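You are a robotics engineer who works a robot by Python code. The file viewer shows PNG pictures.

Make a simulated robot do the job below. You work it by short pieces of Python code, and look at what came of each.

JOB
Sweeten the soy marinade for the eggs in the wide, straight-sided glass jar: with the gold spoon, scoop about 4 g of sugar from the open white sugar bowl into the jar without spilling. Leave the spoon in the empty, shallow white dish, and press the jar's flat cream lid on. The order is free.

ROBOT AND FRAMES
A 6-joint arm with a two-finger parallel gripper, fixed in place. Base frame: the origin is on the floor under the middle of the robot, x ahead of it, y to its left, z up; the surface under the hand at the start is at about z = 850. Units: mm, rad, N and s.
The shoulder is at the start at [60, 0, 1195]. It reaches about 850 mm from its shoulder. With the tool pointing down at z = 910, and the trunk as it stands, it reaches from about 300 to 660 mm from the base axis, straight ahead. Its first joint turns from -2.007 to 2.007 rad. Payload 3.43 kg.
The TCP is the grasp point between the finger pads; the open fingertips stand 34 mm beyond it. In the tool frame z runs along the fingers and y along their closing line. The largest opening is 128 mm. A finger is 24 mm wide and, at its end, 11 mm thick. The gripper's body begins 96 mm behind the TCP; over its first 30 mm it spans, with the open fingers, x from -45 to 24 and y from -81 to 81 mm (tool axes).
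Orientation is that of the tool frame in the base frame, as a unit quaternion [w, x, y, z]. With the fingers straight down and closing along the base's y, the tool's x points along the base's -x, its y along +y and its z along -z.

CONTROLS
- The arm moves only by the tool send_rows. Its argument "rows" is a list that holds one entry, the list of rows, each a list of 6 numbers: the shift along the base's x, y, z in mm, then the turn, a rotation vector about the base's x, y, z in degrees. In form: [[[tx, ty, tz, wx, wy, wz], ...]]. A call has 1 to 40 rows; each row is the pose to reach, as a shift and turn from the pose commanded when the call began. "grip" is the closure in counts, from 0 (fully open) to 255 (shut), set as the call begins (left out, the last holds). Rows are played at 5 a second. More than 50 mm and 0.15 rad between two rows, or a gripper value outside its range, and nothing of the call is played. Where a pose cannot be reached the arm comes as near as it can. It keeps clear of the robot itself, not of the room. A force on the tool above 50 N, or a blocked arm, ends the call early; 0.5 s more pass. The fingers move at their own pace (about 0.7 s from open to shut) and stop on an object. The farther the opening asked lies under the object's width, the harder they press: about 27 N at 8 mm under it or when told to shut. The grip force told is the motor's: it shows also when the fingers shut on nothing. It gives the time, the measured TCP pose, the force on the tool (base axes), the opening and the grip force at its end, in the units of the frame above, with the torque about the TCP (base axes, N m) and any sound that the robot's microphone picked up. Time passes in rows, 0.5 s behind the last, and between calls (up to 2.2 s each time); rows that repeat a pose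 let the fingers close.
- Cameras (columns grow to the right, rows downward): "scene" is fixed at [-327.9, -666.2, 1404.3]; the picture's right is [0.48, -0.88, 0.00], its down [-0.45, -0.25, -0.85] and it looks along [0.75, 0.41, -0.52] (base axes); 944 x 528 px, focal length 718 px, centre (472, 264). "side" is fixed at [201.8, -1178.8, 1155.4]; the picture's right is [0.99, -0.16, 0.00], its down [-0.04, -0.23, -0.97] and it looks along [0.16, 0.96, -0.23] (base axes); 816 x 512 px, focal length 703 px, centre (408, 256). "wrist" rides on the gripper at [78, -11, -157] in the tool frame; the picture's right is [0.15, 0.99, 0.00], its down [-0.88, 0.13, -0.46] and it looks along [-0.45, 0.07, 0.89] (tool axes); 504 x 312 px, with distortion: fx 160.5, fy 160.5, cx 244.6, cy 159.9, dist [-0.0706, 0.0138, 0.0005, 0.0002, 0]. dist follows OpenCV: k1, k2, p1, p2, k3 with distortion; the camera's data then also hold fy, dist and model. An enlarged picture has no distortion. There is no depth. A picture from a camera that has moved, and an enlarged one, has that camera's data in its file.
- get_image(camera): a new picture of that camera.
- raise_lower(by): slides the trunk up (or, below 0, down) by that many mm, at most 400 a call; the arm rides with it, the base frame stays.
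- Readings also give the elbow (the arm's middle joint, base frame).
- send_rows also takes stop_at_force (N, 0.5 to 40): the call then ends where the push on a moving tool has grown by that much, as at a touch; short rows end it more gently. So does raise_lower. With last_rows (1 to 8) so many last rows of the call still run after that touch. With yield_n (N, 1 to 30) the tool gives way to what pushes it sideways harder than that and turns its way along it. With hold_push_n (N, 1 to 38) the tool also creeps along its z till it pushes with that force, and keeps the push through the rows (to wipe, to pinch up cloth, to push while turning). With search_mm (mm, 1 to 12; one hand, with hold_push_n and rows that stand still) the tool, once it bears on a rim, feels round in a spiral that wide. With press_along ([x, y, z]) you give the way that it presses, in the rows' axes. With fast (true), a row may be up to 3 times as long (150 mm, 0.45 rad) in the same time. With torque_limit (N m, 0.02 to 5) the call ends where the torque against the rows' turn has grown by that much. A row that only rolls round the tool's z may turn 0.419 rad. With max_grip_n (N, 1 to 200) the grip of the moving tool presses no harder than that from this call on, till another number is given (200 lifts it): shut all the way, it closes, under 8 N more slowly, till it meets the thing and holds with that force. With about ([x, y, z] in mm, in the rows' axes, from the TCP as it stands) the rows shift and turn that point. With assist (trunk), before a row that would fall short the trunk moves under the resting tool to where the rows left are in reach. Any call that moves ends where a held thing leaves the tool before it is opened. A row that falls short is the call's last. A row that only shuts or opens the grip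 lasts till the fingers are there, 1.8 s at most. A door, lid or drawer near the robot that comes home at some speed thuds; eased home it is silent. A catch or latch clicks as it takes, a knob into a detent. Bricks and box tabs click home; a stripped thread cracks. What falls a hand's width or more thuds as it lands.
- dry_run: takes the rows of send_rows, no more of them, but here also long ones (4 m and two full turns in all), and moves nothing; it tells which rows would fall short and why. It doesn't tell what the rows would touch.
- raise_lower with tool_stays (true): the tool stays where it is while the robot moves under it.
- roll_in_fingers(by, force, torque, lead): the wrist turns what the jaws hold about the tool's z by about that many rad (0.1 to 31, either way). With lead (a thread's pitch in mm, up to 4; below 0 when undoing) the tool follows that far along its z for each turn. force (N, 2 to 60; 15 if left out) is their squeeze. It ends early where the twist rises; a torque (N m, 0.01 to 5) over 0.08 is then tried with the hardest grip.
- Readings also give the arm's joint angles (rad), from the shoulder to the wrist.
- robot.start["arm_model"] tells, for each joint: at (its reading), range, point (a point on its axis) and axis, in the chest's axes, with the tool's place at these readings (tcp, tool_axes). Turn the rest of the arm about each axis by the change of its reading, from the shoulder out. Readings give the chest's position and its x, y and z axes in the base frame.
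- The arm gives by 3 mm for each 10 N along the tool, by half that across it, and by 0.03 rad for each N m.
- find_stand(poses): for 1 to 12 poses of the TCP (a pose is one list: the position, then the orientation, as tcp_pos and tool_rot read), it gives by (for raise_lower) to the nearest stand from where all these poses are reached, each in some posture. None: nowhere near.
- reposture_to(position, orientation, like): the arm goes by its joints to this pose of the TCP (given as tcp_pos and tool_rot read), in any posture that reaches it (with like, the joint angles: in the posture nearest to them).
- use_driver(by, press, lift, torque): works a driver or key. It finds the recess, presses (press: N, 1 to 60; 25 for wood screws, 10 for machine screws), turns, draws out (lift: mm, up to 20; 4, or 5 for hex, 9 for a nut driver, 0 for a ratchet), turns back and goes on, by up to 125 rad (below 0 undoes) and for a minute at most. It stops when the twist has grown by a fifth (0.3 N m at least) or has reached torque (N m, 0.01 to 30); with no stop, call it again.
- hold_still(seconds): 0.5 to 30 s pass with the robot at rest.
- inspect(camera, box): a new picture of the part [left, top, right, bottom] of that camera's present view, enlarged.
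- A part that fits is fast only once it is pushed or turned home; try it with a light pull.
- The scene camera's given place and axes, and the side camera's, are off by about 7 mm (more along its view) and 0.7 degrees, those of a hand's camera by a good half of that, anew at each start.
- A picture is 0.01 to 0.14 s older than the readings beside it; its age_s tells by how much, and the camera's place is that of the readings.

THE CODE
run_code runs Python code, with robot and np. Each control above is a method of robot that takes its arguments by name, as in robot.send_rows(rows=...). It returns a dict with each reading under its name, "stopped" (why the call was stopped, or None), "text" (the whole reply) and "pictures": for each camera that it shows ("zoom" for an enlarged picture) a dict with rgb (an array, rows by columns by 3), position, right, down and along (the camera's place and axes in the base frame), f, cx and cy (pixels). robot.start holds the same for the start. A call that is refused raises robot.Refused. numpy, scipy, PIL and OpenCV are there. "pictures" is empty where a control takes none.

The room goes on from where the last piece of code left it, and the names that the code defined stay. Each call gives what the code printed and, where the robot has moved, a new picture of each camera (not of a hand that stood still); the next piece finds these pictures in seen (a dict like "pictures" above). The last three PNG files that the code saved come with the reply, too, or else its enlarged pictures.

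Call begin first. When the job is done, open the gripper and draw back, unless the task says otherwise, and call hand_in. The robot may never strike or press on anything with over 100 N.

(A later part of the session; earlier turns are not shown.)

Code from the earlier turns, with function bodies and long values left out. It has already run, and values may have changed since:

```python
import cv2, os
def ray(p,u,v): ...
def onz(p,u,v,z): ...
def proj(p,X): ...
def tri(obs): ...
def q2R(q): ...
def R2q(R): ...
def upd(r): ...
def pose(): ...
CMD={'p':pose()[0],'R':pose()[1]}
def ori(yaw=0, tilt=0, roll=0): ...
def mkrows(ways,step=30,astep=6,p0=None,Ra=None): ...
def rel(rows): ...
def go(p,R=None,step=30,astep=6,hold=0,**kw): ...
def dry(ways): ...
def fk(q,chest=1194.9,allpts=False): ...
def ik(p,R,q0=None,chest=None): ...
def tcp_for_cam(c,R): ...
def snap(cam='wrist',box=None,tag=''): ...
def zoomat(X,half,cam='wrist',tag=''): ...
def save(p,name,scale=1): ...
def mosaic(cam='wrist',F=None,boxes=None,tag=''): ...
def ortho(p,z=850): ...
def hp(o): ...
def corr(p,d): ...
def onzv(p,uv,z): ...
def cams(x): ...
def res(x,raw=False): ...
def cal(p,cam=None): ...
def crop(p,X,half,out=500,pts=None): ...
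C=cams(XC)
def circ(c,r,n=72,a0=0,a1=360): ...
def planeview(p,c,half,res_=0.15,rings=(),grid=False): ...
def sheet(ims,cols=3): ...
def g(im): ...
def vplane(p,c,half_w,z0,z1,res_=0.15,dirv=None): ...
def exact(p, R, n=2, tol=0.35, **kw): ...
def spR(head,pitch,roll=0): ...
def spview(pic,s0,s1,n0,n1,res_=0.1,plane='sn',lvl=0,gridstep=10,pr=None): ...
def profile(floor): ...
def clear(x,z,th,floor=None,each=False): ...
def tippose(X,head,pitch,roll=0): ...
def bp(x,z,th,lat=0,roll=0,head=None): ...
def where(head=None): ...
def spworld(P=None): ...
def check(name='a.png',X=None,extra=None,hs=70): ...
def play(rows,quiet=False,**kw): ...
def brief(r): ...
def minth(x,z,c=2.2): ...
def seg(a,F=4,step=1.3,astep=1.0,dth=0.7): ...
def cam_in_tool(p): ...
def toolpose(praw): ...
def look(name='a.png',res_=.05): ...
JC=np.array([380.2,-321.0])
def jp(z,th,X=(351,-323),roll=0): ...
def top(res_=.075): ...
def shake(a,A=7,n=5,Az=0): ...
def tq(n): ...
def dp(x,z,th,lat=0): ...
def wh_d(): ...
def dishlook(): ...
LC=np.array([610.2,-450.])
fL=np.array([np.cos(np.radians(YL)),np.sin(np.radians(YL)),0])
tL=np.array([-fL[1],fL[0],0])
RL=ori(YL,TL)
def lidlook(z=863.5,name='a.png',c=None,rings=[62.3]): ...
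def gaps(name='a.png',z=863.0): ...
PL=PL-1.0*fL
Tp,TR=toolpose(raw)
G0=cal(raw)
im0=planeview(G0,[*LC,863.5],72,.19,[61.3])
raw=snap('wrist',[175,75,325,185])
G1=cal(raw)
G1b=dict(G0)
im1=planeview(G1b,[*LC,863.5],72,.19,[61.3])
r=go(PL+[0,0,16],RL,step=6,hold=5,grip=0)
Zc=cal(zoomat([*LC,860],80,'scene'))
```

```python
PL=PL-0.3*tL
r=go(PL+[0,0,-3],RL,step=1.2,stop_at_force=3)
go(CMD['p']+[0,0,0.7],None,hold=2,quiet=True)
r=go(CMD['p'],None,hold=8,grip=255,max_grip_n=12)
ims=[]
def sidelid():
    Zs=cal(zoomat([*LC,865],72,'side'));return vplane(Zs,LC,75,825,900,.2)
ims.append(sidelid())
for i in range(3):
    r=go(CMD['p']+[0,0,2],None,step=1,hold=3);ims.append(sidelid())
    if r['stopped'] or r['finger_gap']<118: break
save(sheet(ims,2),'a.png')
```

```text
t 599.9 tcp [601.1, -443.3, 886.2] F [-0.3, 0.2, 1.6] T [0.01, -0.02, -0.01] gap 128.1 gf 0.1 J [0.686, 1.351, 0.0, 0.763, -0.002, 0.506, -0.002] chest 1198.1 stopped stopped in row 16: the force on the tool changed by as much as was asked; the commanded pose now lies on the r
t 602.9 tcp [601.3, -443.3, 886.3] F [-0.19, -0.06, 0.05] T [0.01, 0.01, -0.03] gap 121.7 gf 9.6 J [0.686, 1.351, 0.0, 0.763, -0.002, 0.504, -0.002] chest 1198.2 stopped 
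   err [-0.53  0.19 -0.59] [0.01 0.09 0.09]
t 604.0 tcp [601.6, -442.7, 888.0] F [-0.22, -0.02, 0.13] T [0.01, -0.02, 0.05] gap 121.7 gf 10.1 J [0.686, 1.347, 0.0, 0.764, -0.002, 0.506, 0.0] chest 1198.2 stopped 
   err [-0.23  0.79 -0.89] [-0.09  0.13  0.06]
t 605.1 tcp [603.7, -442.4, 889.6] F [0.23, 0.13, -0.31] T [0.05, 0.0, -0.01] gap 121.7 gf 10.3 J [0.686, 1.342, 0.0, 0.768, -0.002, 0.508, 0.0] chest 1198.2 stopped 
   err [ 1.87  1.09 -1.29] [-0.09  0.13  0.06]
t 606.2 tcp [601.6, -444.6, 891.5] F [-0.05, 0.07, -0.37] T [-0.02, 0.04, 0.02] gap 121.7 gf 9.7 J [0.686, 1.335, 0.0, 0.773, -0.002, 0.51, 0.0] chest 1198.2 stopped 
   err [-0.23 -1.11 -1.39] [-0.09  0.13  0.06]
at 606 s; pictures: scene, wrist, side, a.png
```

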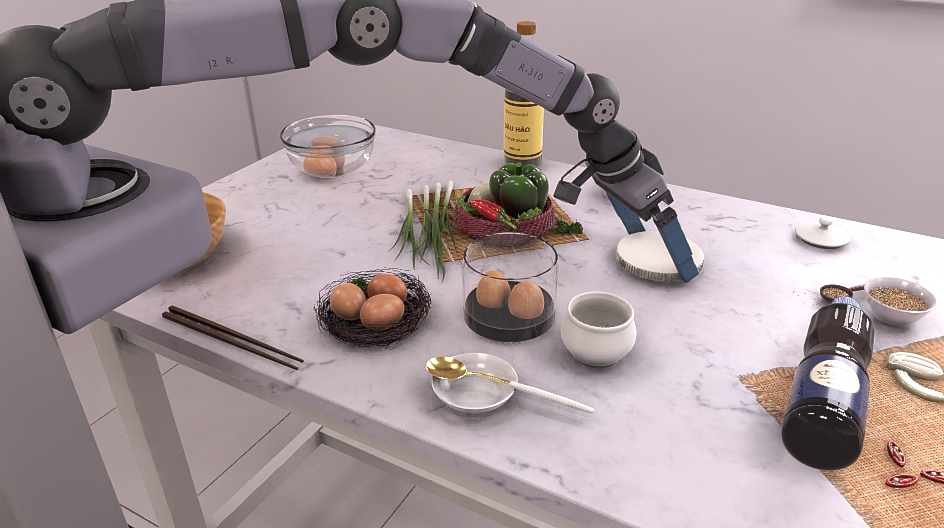

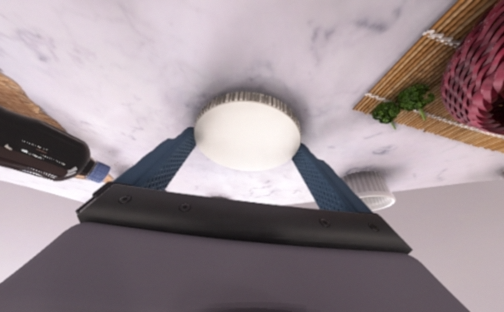

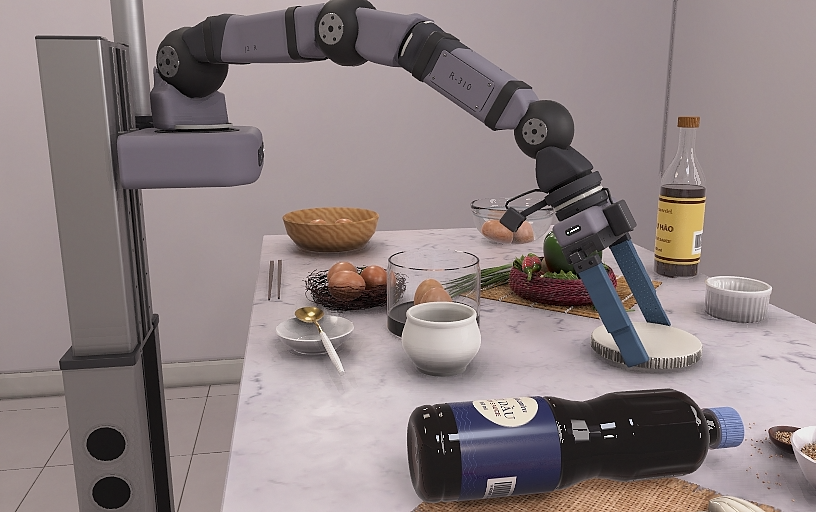

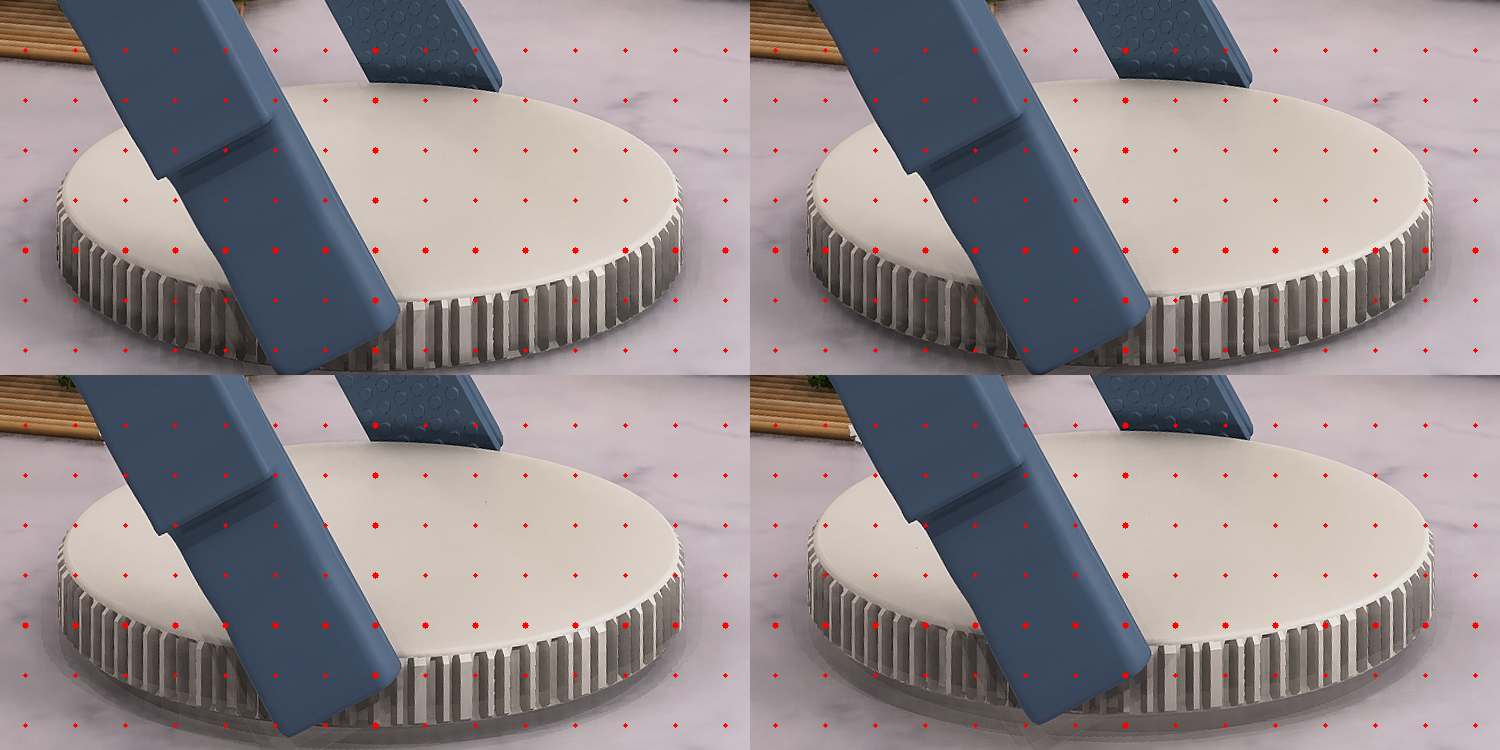

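```python
def lidimg():
    raw=snap('wrist',[175,75,325,185]);return raw
def lidedges(raw):
    # lid top outline in the hand's fixed frame
    G=dict(G0);G['rgb']=raw['rgb'];return planeview(G,[*LC,863.5],72,.19,[61.3])
R1=lidimg()
r=upd(robot.hold_still(seconds=10));brief(r)
R2=lidimg()
for d in ([0,0,6],-25*fL,25*fL,[0,0,-6]):
    r=go(CMD['p']+d,None,step=10,quiet=True)
    if r['stopped']:break
brief(r)
R3=lidimg()
def shift(a,b,box=(150,50,360,110)):
    ga,gb=[cv2.cvtColor(x['rgb'],cv2.COLOR_RGB2GRAY).astype(np.float32) for x in(a,b)]
    out=[]
    for x0,y0,x1,y1 in[(170,50,330,95),(200,240,300,275)]:
        c=cv2.matchTemplate(gb[y0-8:y1+8,x0-8:x1+8],ga[y0:y1,x0:x1],cv2.TM_CCOEFF_NORMED);_,mx,_,(u,v)=cv2.minMaxLoc(c);out.append((u-8,v-8,round(mx,2)))
    return out
print(shift(R1,R2),shift(R1,R3))
save(np.hstack([R1['rgb'],R2['rgb'],R3['rgb']]),'a.png');save(np.hstack([lidedges(R1),lidedges(R3)]),'b.png')
```

```text
t 616.2 tcp [601.6, -444.5, 891.4] F [-0.03, -0.02, -0.31] T [0.01, 0.0, -0.03] gap 121.7 gf 10.1 J [0.686, 1.335, 0.0, 0.773, -0.002, 0.51, 0.0] chest 1198.2 stopped 
t 619.6 tcp [601.2, -443.3, 894.4] F [0.2, -0.2, 0.4] T [0.02, 0.02, 0.01] gap 121.7 gf 10.1 J [0.686, 1.33, 0.0, 0.782, -0.003, 0.508, 0.0] chest 1198.2 stopped 
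[(0, 0, 1.0), (0, 0, 0.98)] [(0, 0, 1.0), (0, 0, 0.97)]
at 620 s; pictures: scene, wrist, side, a.png, b.png
```

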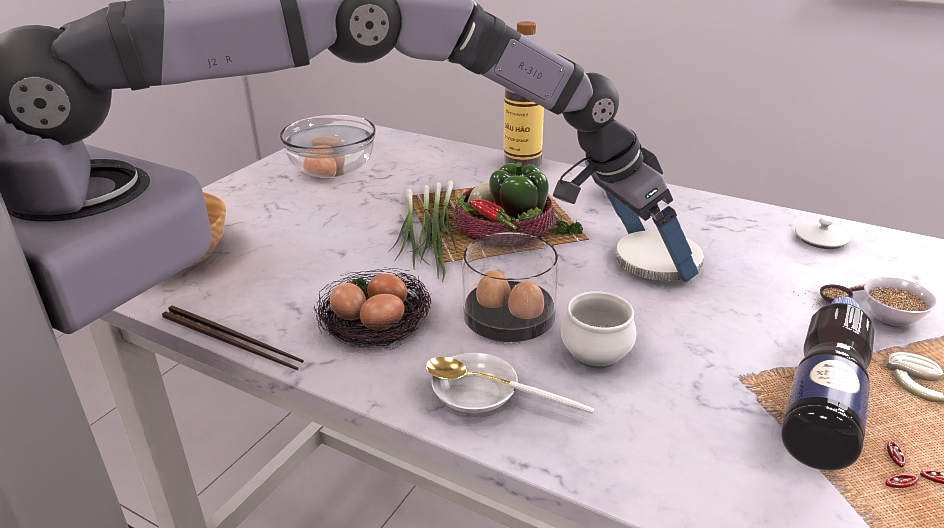

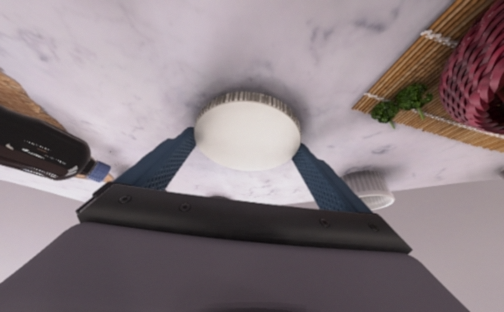

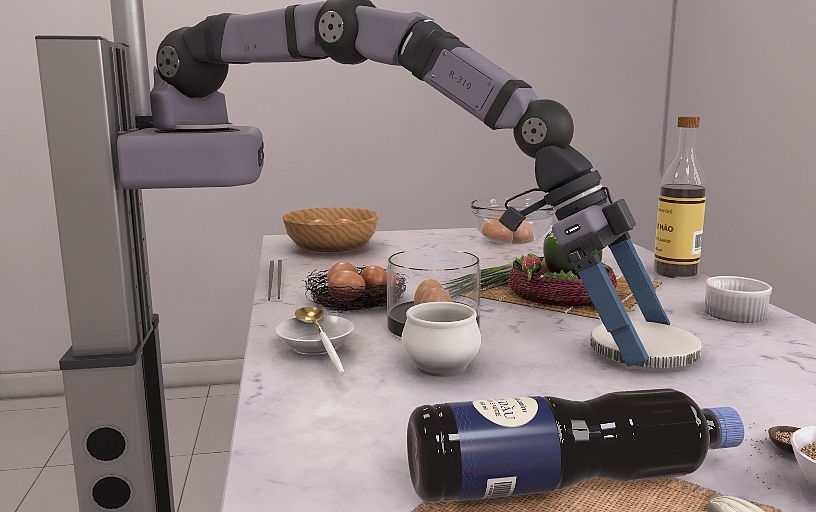

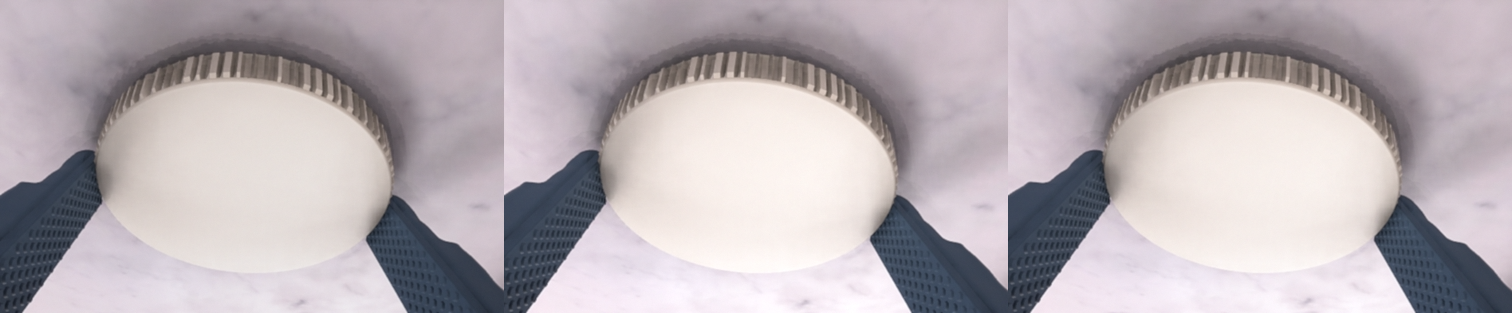

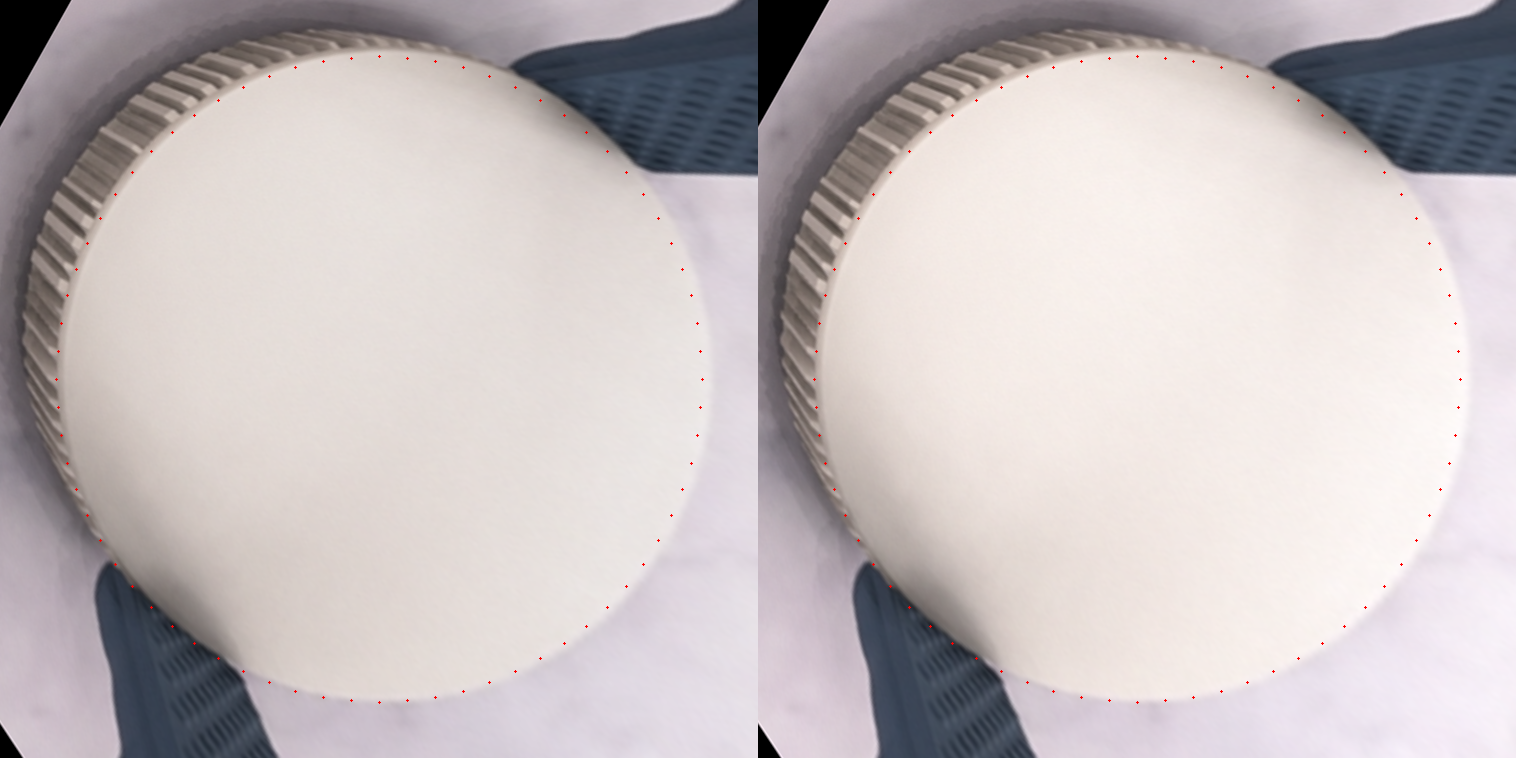

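```python
Rg2=CMD['R'];LIDT=RL.inv().apply(np.array([610.0,-450,850])-np.array([601.8,-443.5,886.4]));print(LIDT)
def lp(c,zb,yaw=-45,tilt=30):
    R=ori(yaw,tilt);return np.array([c[0],c[1],zb])-R.apply(LIDT),R
w=[lp([545,-410],875,-40),lp([535,-405],960,-41),lp(JC,960)]
for a in w+[lp(JC,933)]: print(a[0],ik(*a))
dry(w+[lp(JC,933)])
r=play(mkrows(w,8,2)+w[-1:]*3)
print(shift(R1,lidimg()))
def jarlook(zb,name='a.png'):
    ims=[]
    for cam in('side','scene'):
        Z=cal(zoomat([*JC,945],{'side':68,'scene':78}[cam],cam));ims.append(vplane(Z,JC,75,905,985,.1))
    save(np.vstack(ims),name);return ims
_=jarlook(960)
```

```text
[ 9.14  0.16 36.75]
[ 536.88 -403.4   911.4 ] (array([ 0.7 ,  1.  ,  0.  ,  1.4 ,  0.01,  0.22, -0.02]), np.float64(4.320880931899756e-13))
[ 527.   -398.26  996.4 ] (array([ 0.7 ,  0.79,  0.  ,  1.49, -0.02,  0.34,  0.03]), np.float64(4.1505780207477637e-13))
[ 372.69 -313.72  996.4 ] (array([ 0.79,  0.37,  0.  ,  2.27, -0.05, -0.02,  0.05]), np.float64(3.8017942127501367e-13))
[ 372.69 -313.72  969.4 ] (array([ 0.79,  0.46,  0.  ,  2.27, -0.01, -0.11,  0.01]), np.float64(2.405509559206548e-13))
every row is in reach
t 629.1 tcp [372.7, -313.3, 993.2] F [0.08, -0.35, 0.02] T [-0.02, 0.02, 0.0] gap 121.7 gf 9.8 J [0.787, 0.38, 0.0, 2.264, 0.016, -0.024, -0.023] chest 1198.2 stopped 
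   err [ 0.01  0.42 -3.2 ] [-0.    0.19  0.33]
[(0, 0, 0.92), (-1, 1, 0.55)]
at 629 s; pictures: scene, wrist, side, a.png
```

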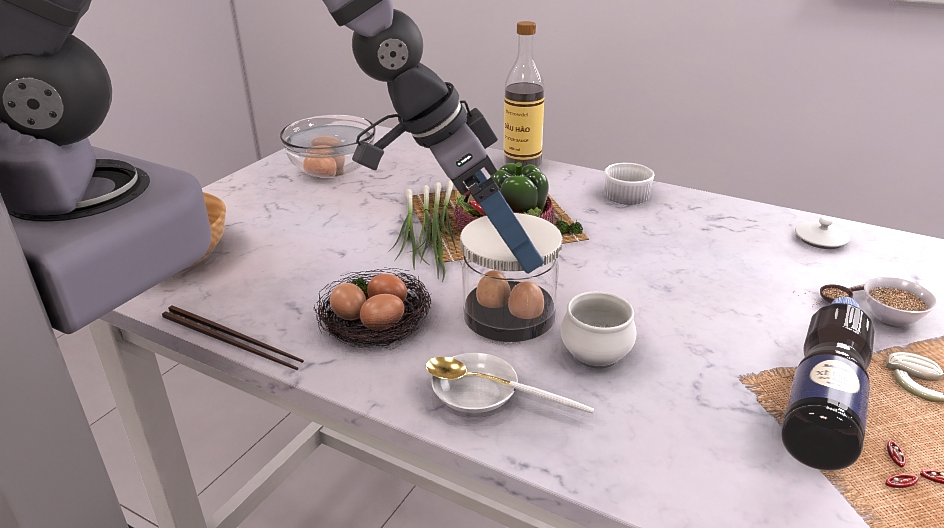

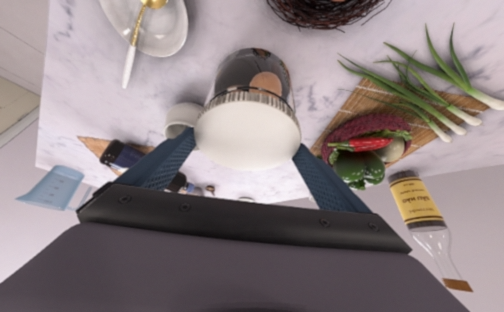

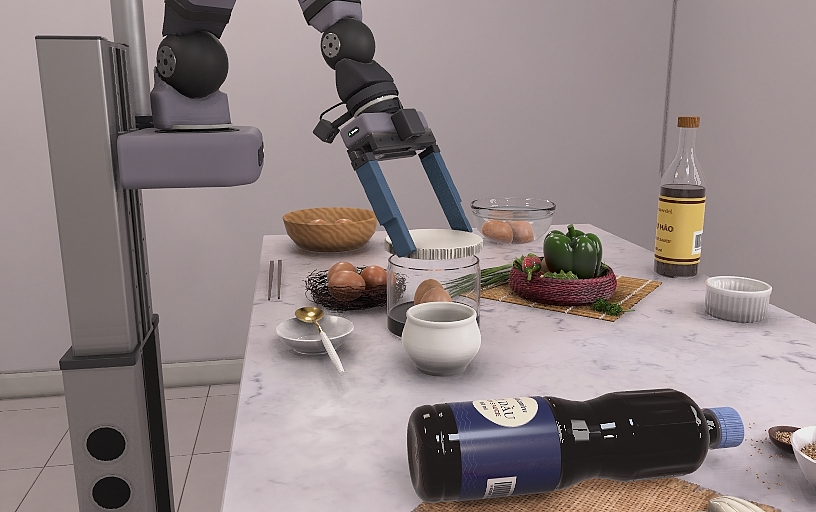

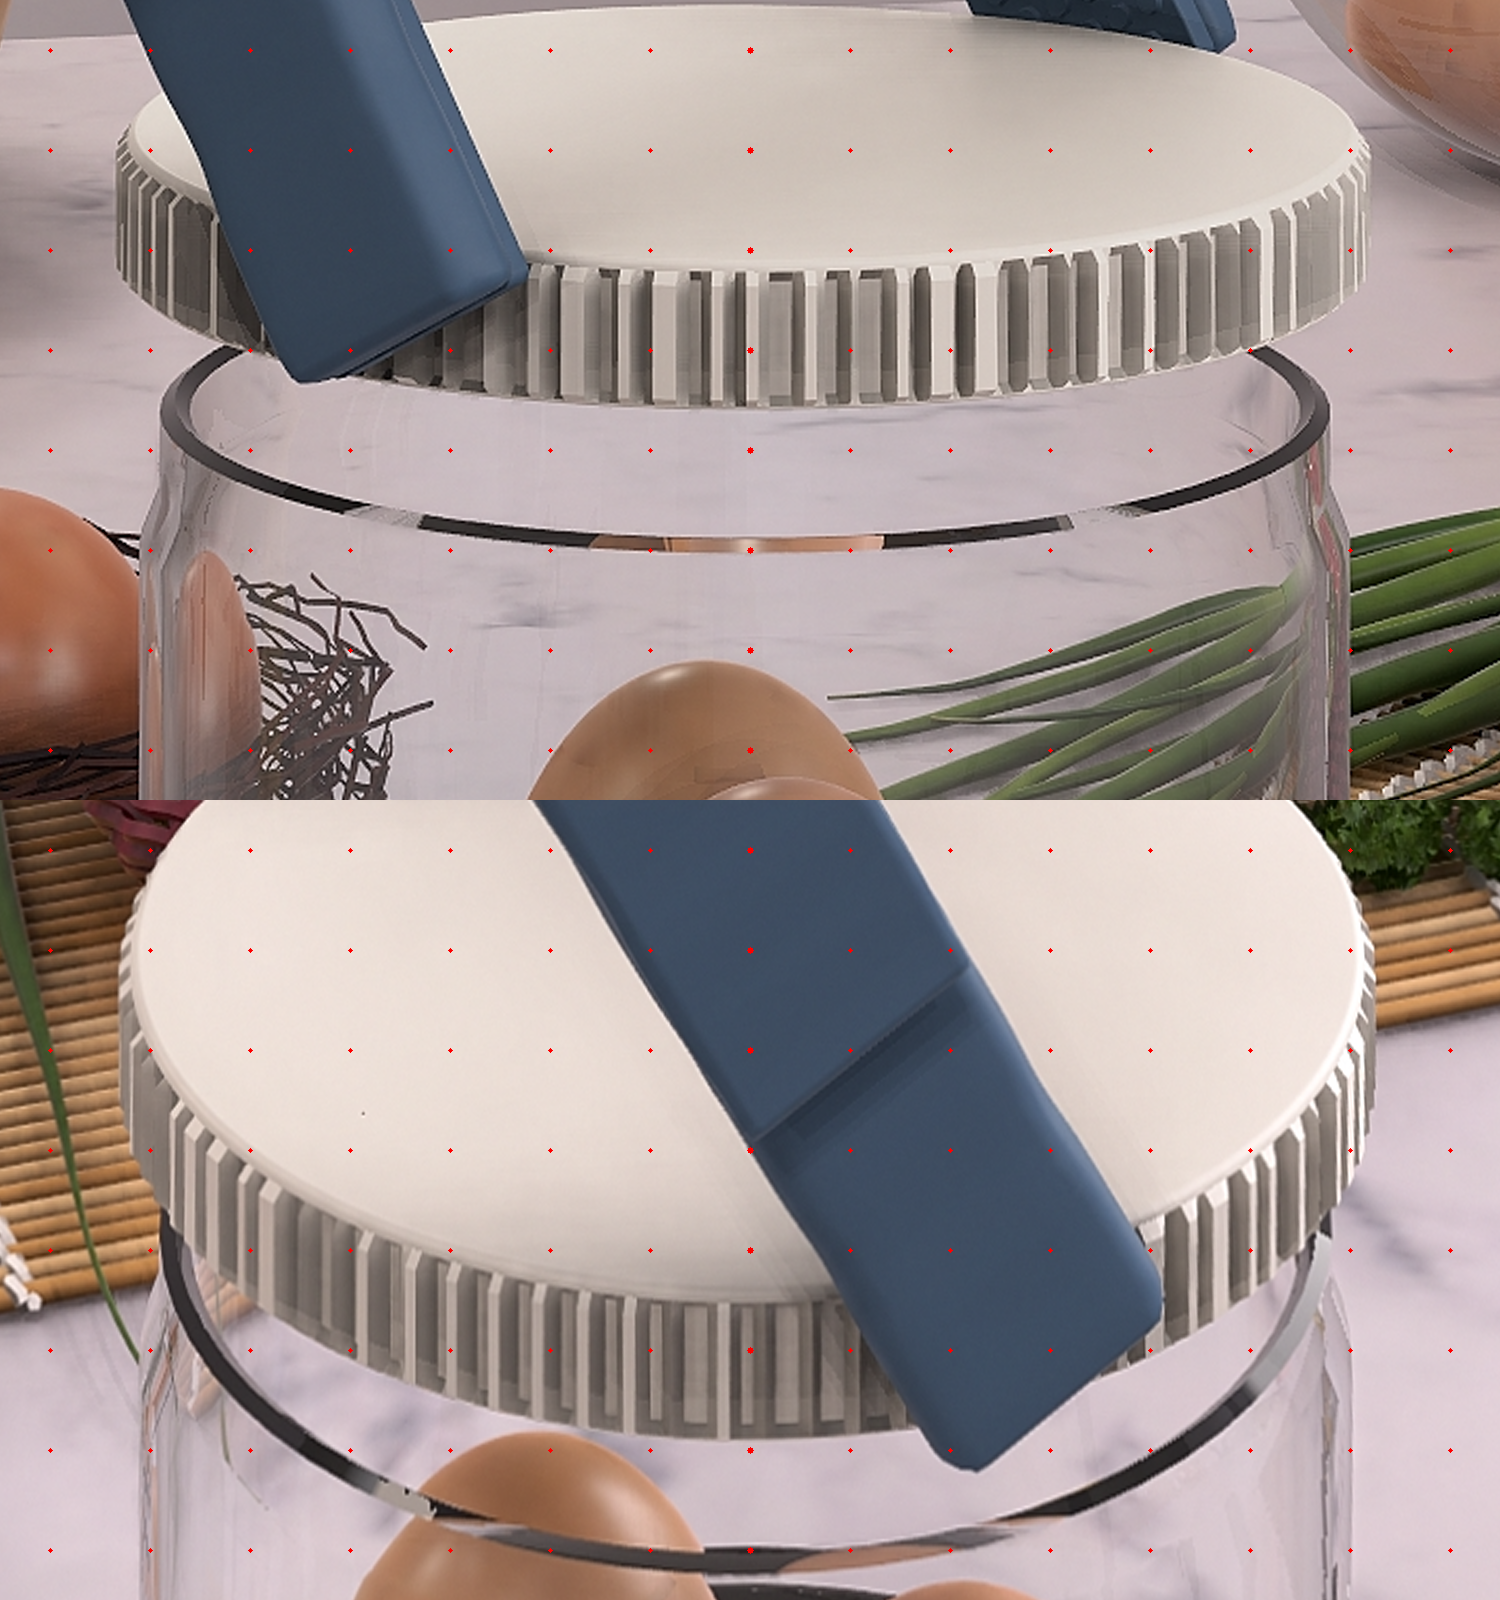

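```python
r=go(CMD['p']+[0,0,-11.5],None,step=1.5,hold=3,stop_at_force=3)
_=jarlook(947)
```

```text
t 631.5 tcp [373.3, -314.4, 982.5] F [-0.22, 0.07, -0.21] T [0.03, 0.0, -0.03] gap 121.7 gf 9.8 J [0.789, 0.415, 0.0, 2.265, -0.023, -0.061, 0.014] chest 1198.2 stopped 
   err [ 0.61 -0.68 -2.4 ] [-0.    0.19  0.33]
at 632 s; pictures: scene, wrist, side, a.png
```

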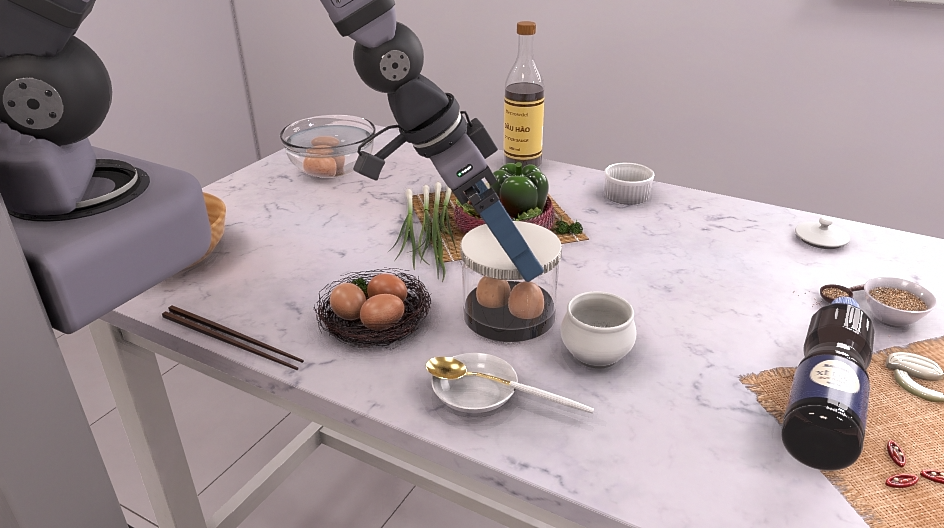

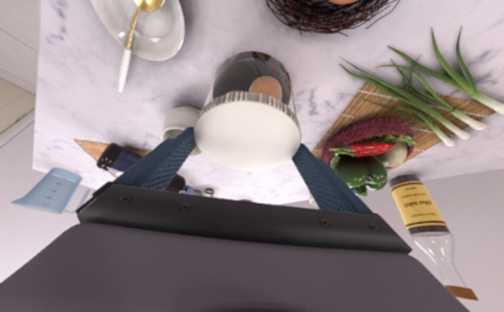

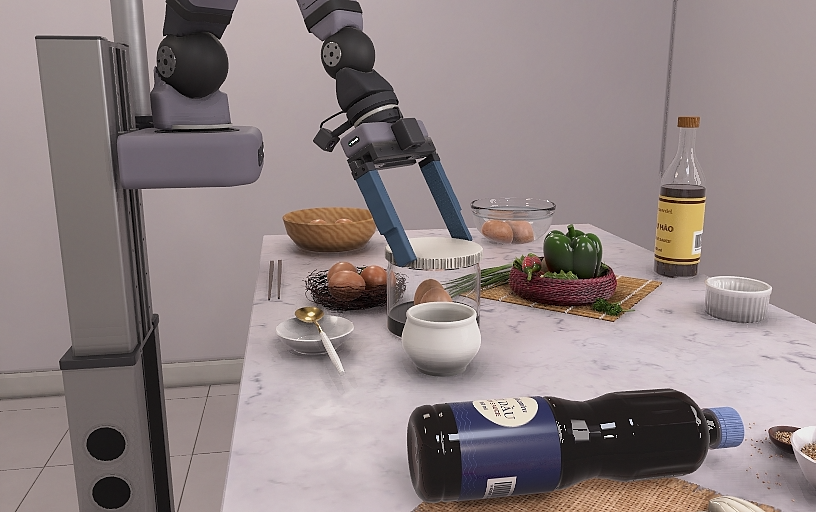

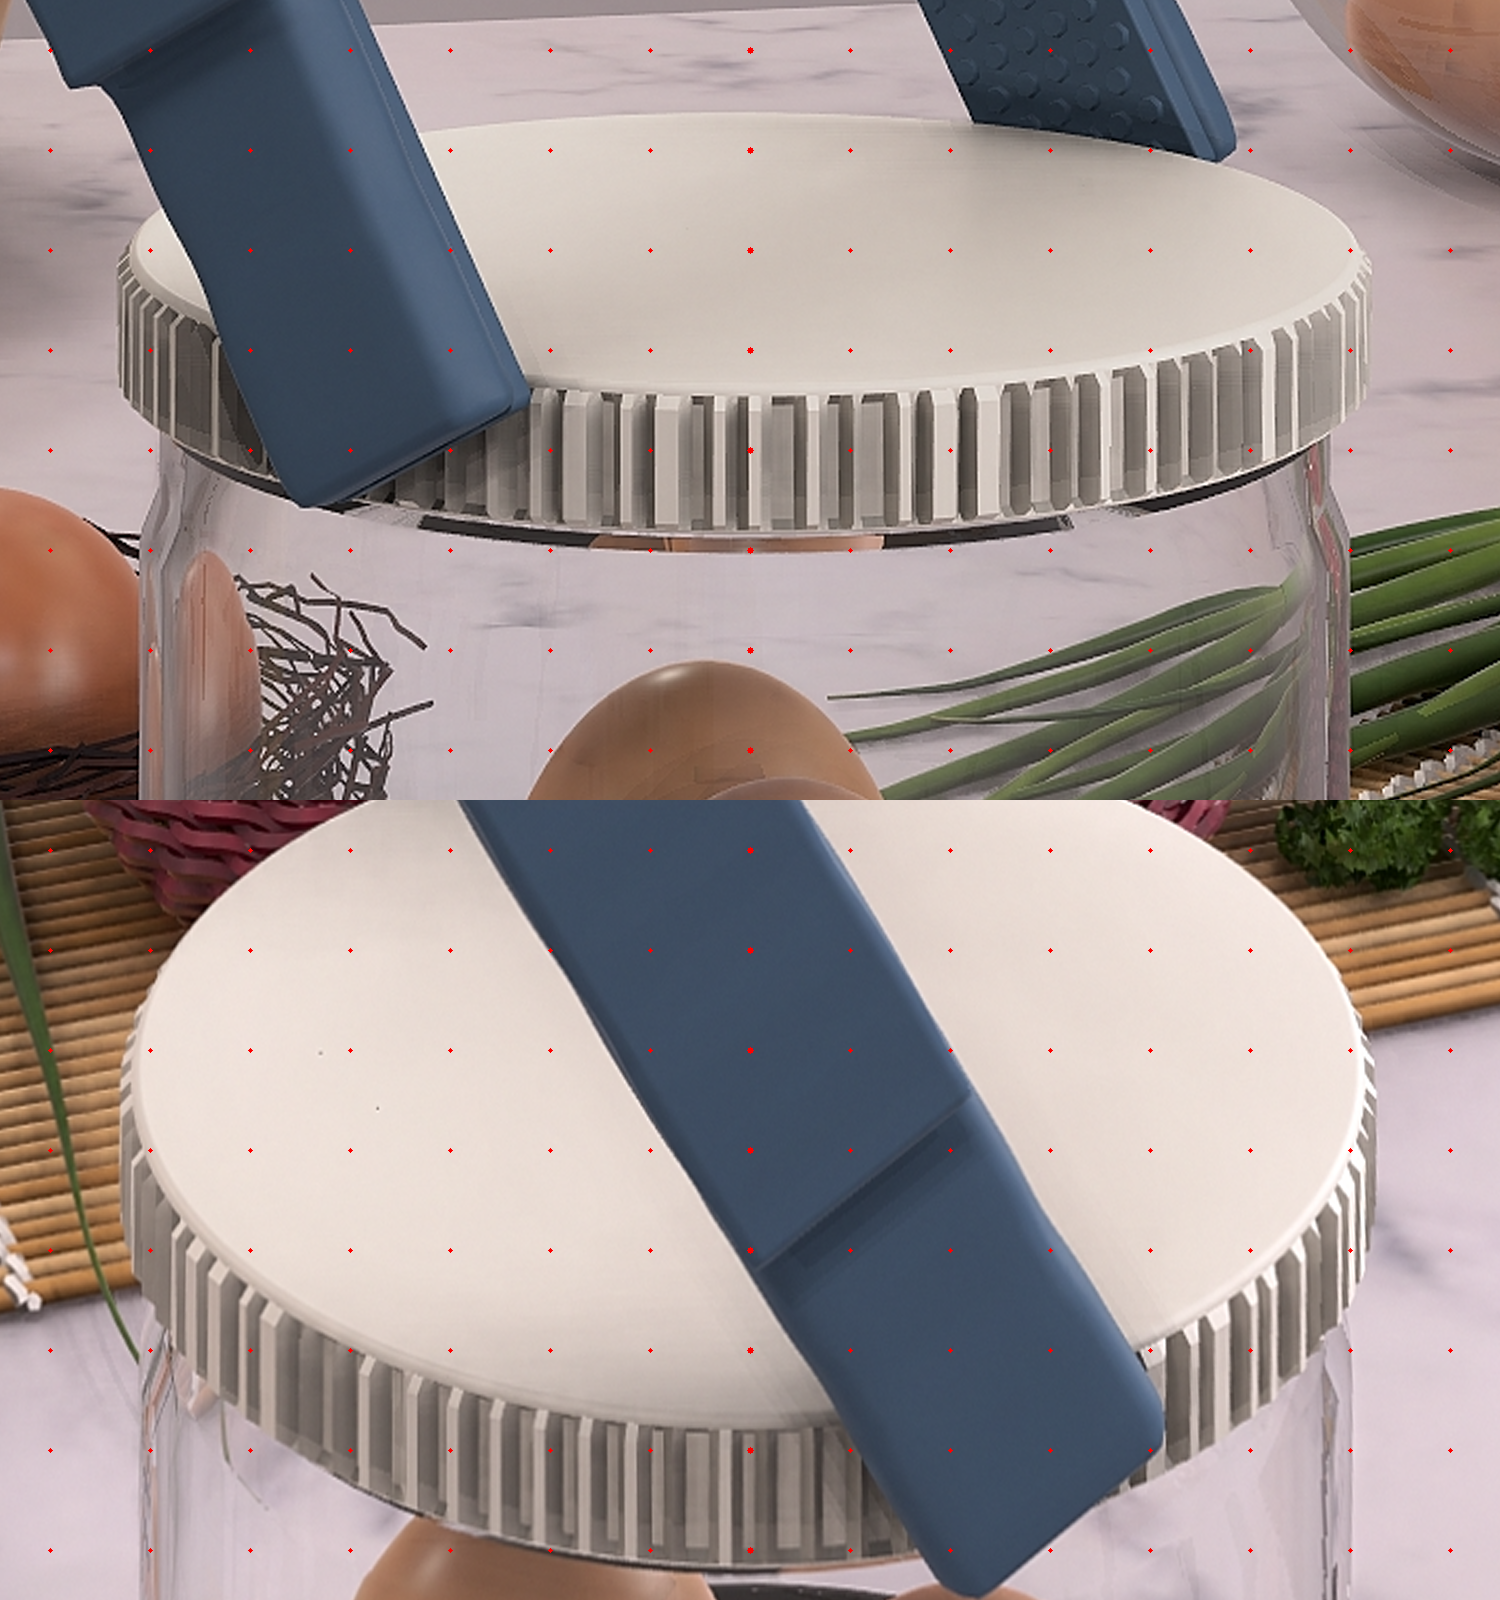

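```python
z0=pose()[0][2]
r=go(CMD['p']+[0,0,-16],None,step=0.7,stop_at_force=5);print('sank',z0-pose()[0][2])
_=jarlook(940)
```

```text
t 637.0 tcp [373.4, -313.8, 971.2] F [0.0, 0.3, -0.1] T [0.02, -0.04, 0.03] gap 121.7 gf 10.2 J [0.787, 0.459, 0.0, 2.264, -0.014, -0.103, 0.007] chest 1198.1 stopped stopped in row 23: the force on the tool changed by as much as was asked; the commanded pose now lies on the r
sank 11.299999999999955
at 637 s; pictures: scene, wrist, side, a.png
```

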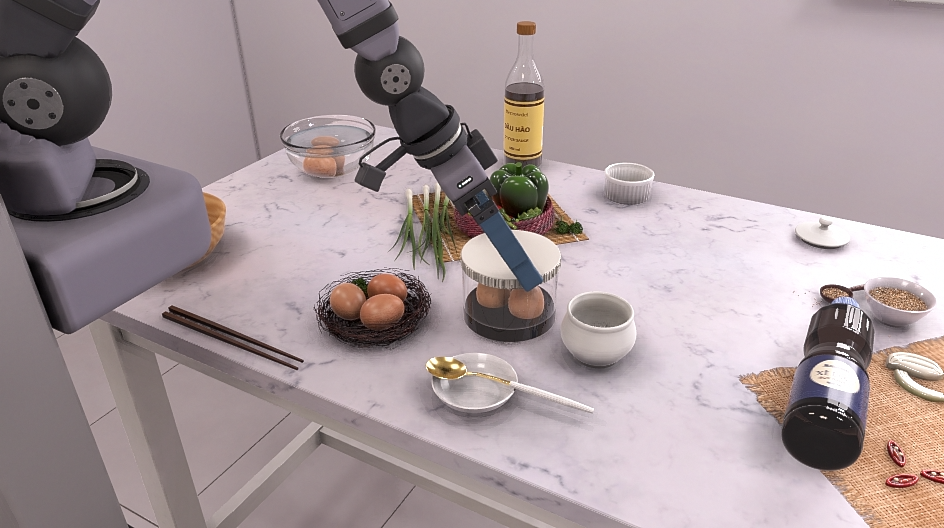

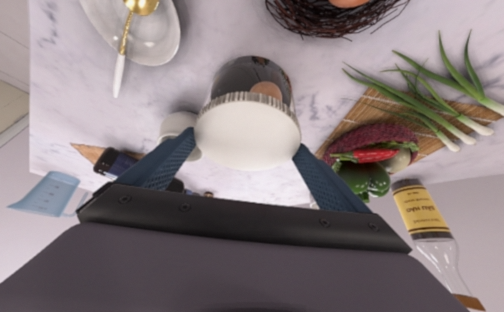

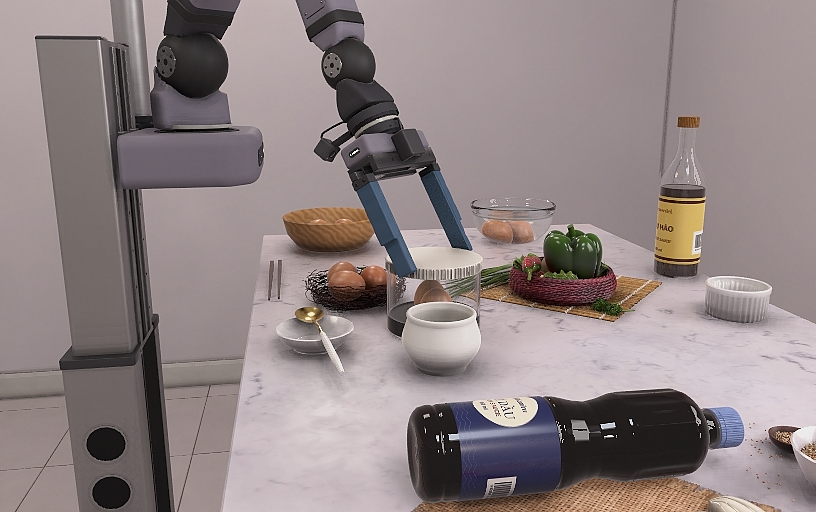

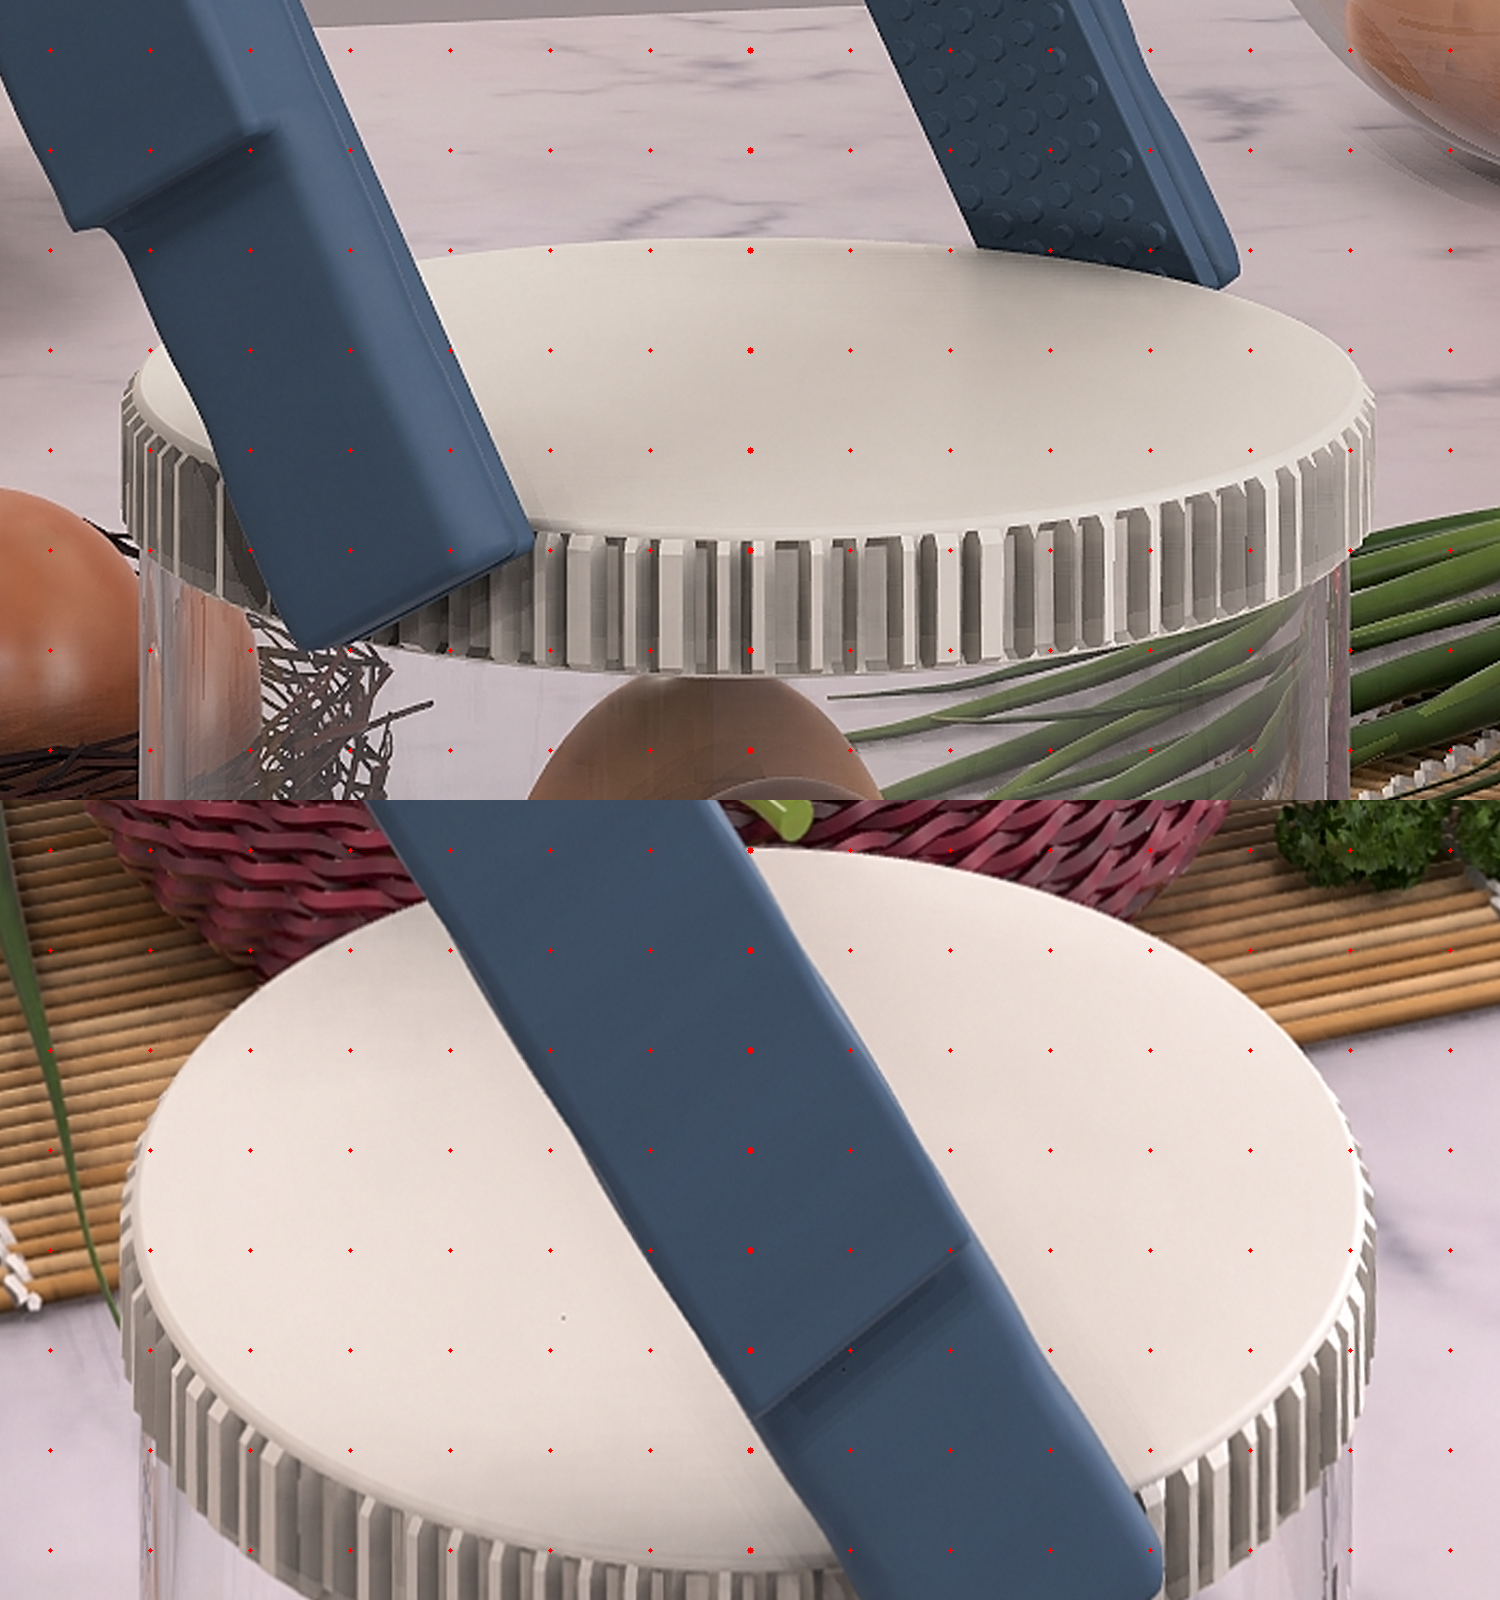

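```python
r=go(CMD['p'],None,hold=5,grip=0,max_grip_n=200)
r=go(CMD['p']+[0,0,25],None,step=2.5,stop_at_force=4)
assert not r['stopped']
RP=ori(-45,0);PP=np.array([*JC,946.7+34])
w=[(CMD['p']+[0,0,25],CMD['R']),(PP+[0,0,35],RP)];dry(w+[(PP-[0,0,15],RP)])
r=play(mkrows(w,10,4)+w[-1:]*2)
r=go(PP+[0,0,10],RP,step=5,hold=4,grip=255)
J0=jarlook(940)
```

```text
t 638.4 tcp [373.4, -313.8, 971.2] F [0.03, 0.21, 0.03] T [0.0, -0.01, 0.0] gap 127.8 gf 0.0 J [0.787, 0.459, 0.0, 2.264, -0.012, -0.103, 0.005] chest 1198.2 stopped 
   ['heard: snap']
   err [ 0.71 -0.08  0.  ] [0.1  0.14 0.35]
t 640.8 tcp [372.4, -314.3, 992.7] F [0.1, -0.4, -0.2] T [-0.02, -0.01, -0.02] gap 127.8 gf 0.0 J [0.787, 0.382, 0.0, 2.264, -0.037, -0.028, 0.031] chest 1198.2 stopped 
   err [-0.29 -0.58 -3.5 ] [0.01 0.15 0.18]
every row is in reach
t 643.4 tcp [380.3, -320.4, 1013.7] F [-0.07, -0.02, 0.41] T [0.02, 0.03, 0.0] gap 127.8 gf 0.0 J [0.784, 0.593, 0.0, 1.648, -0.003, 0.902, 0.0] chest 1198.2 stopped 
   err [ 0.1  0.6 -2. ] [0.09 0.21 0.18]
t 645.3 tcp [381.2, -321.5, 987.9] F [-0.03, -0.08, -0.11] T [0.01, -0.02, -0.03] gap 0.0 gf 21.2 J [0.787, 0.641, 0.0, 1.66, -0.003, 0.845, -0.003] chest 1198.2 stopped 
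   err [ 1.  -0.5 -2.8] [0.24 0.27 0.18]
at 645 s; pictures: scene, wrist, side, a.png
```

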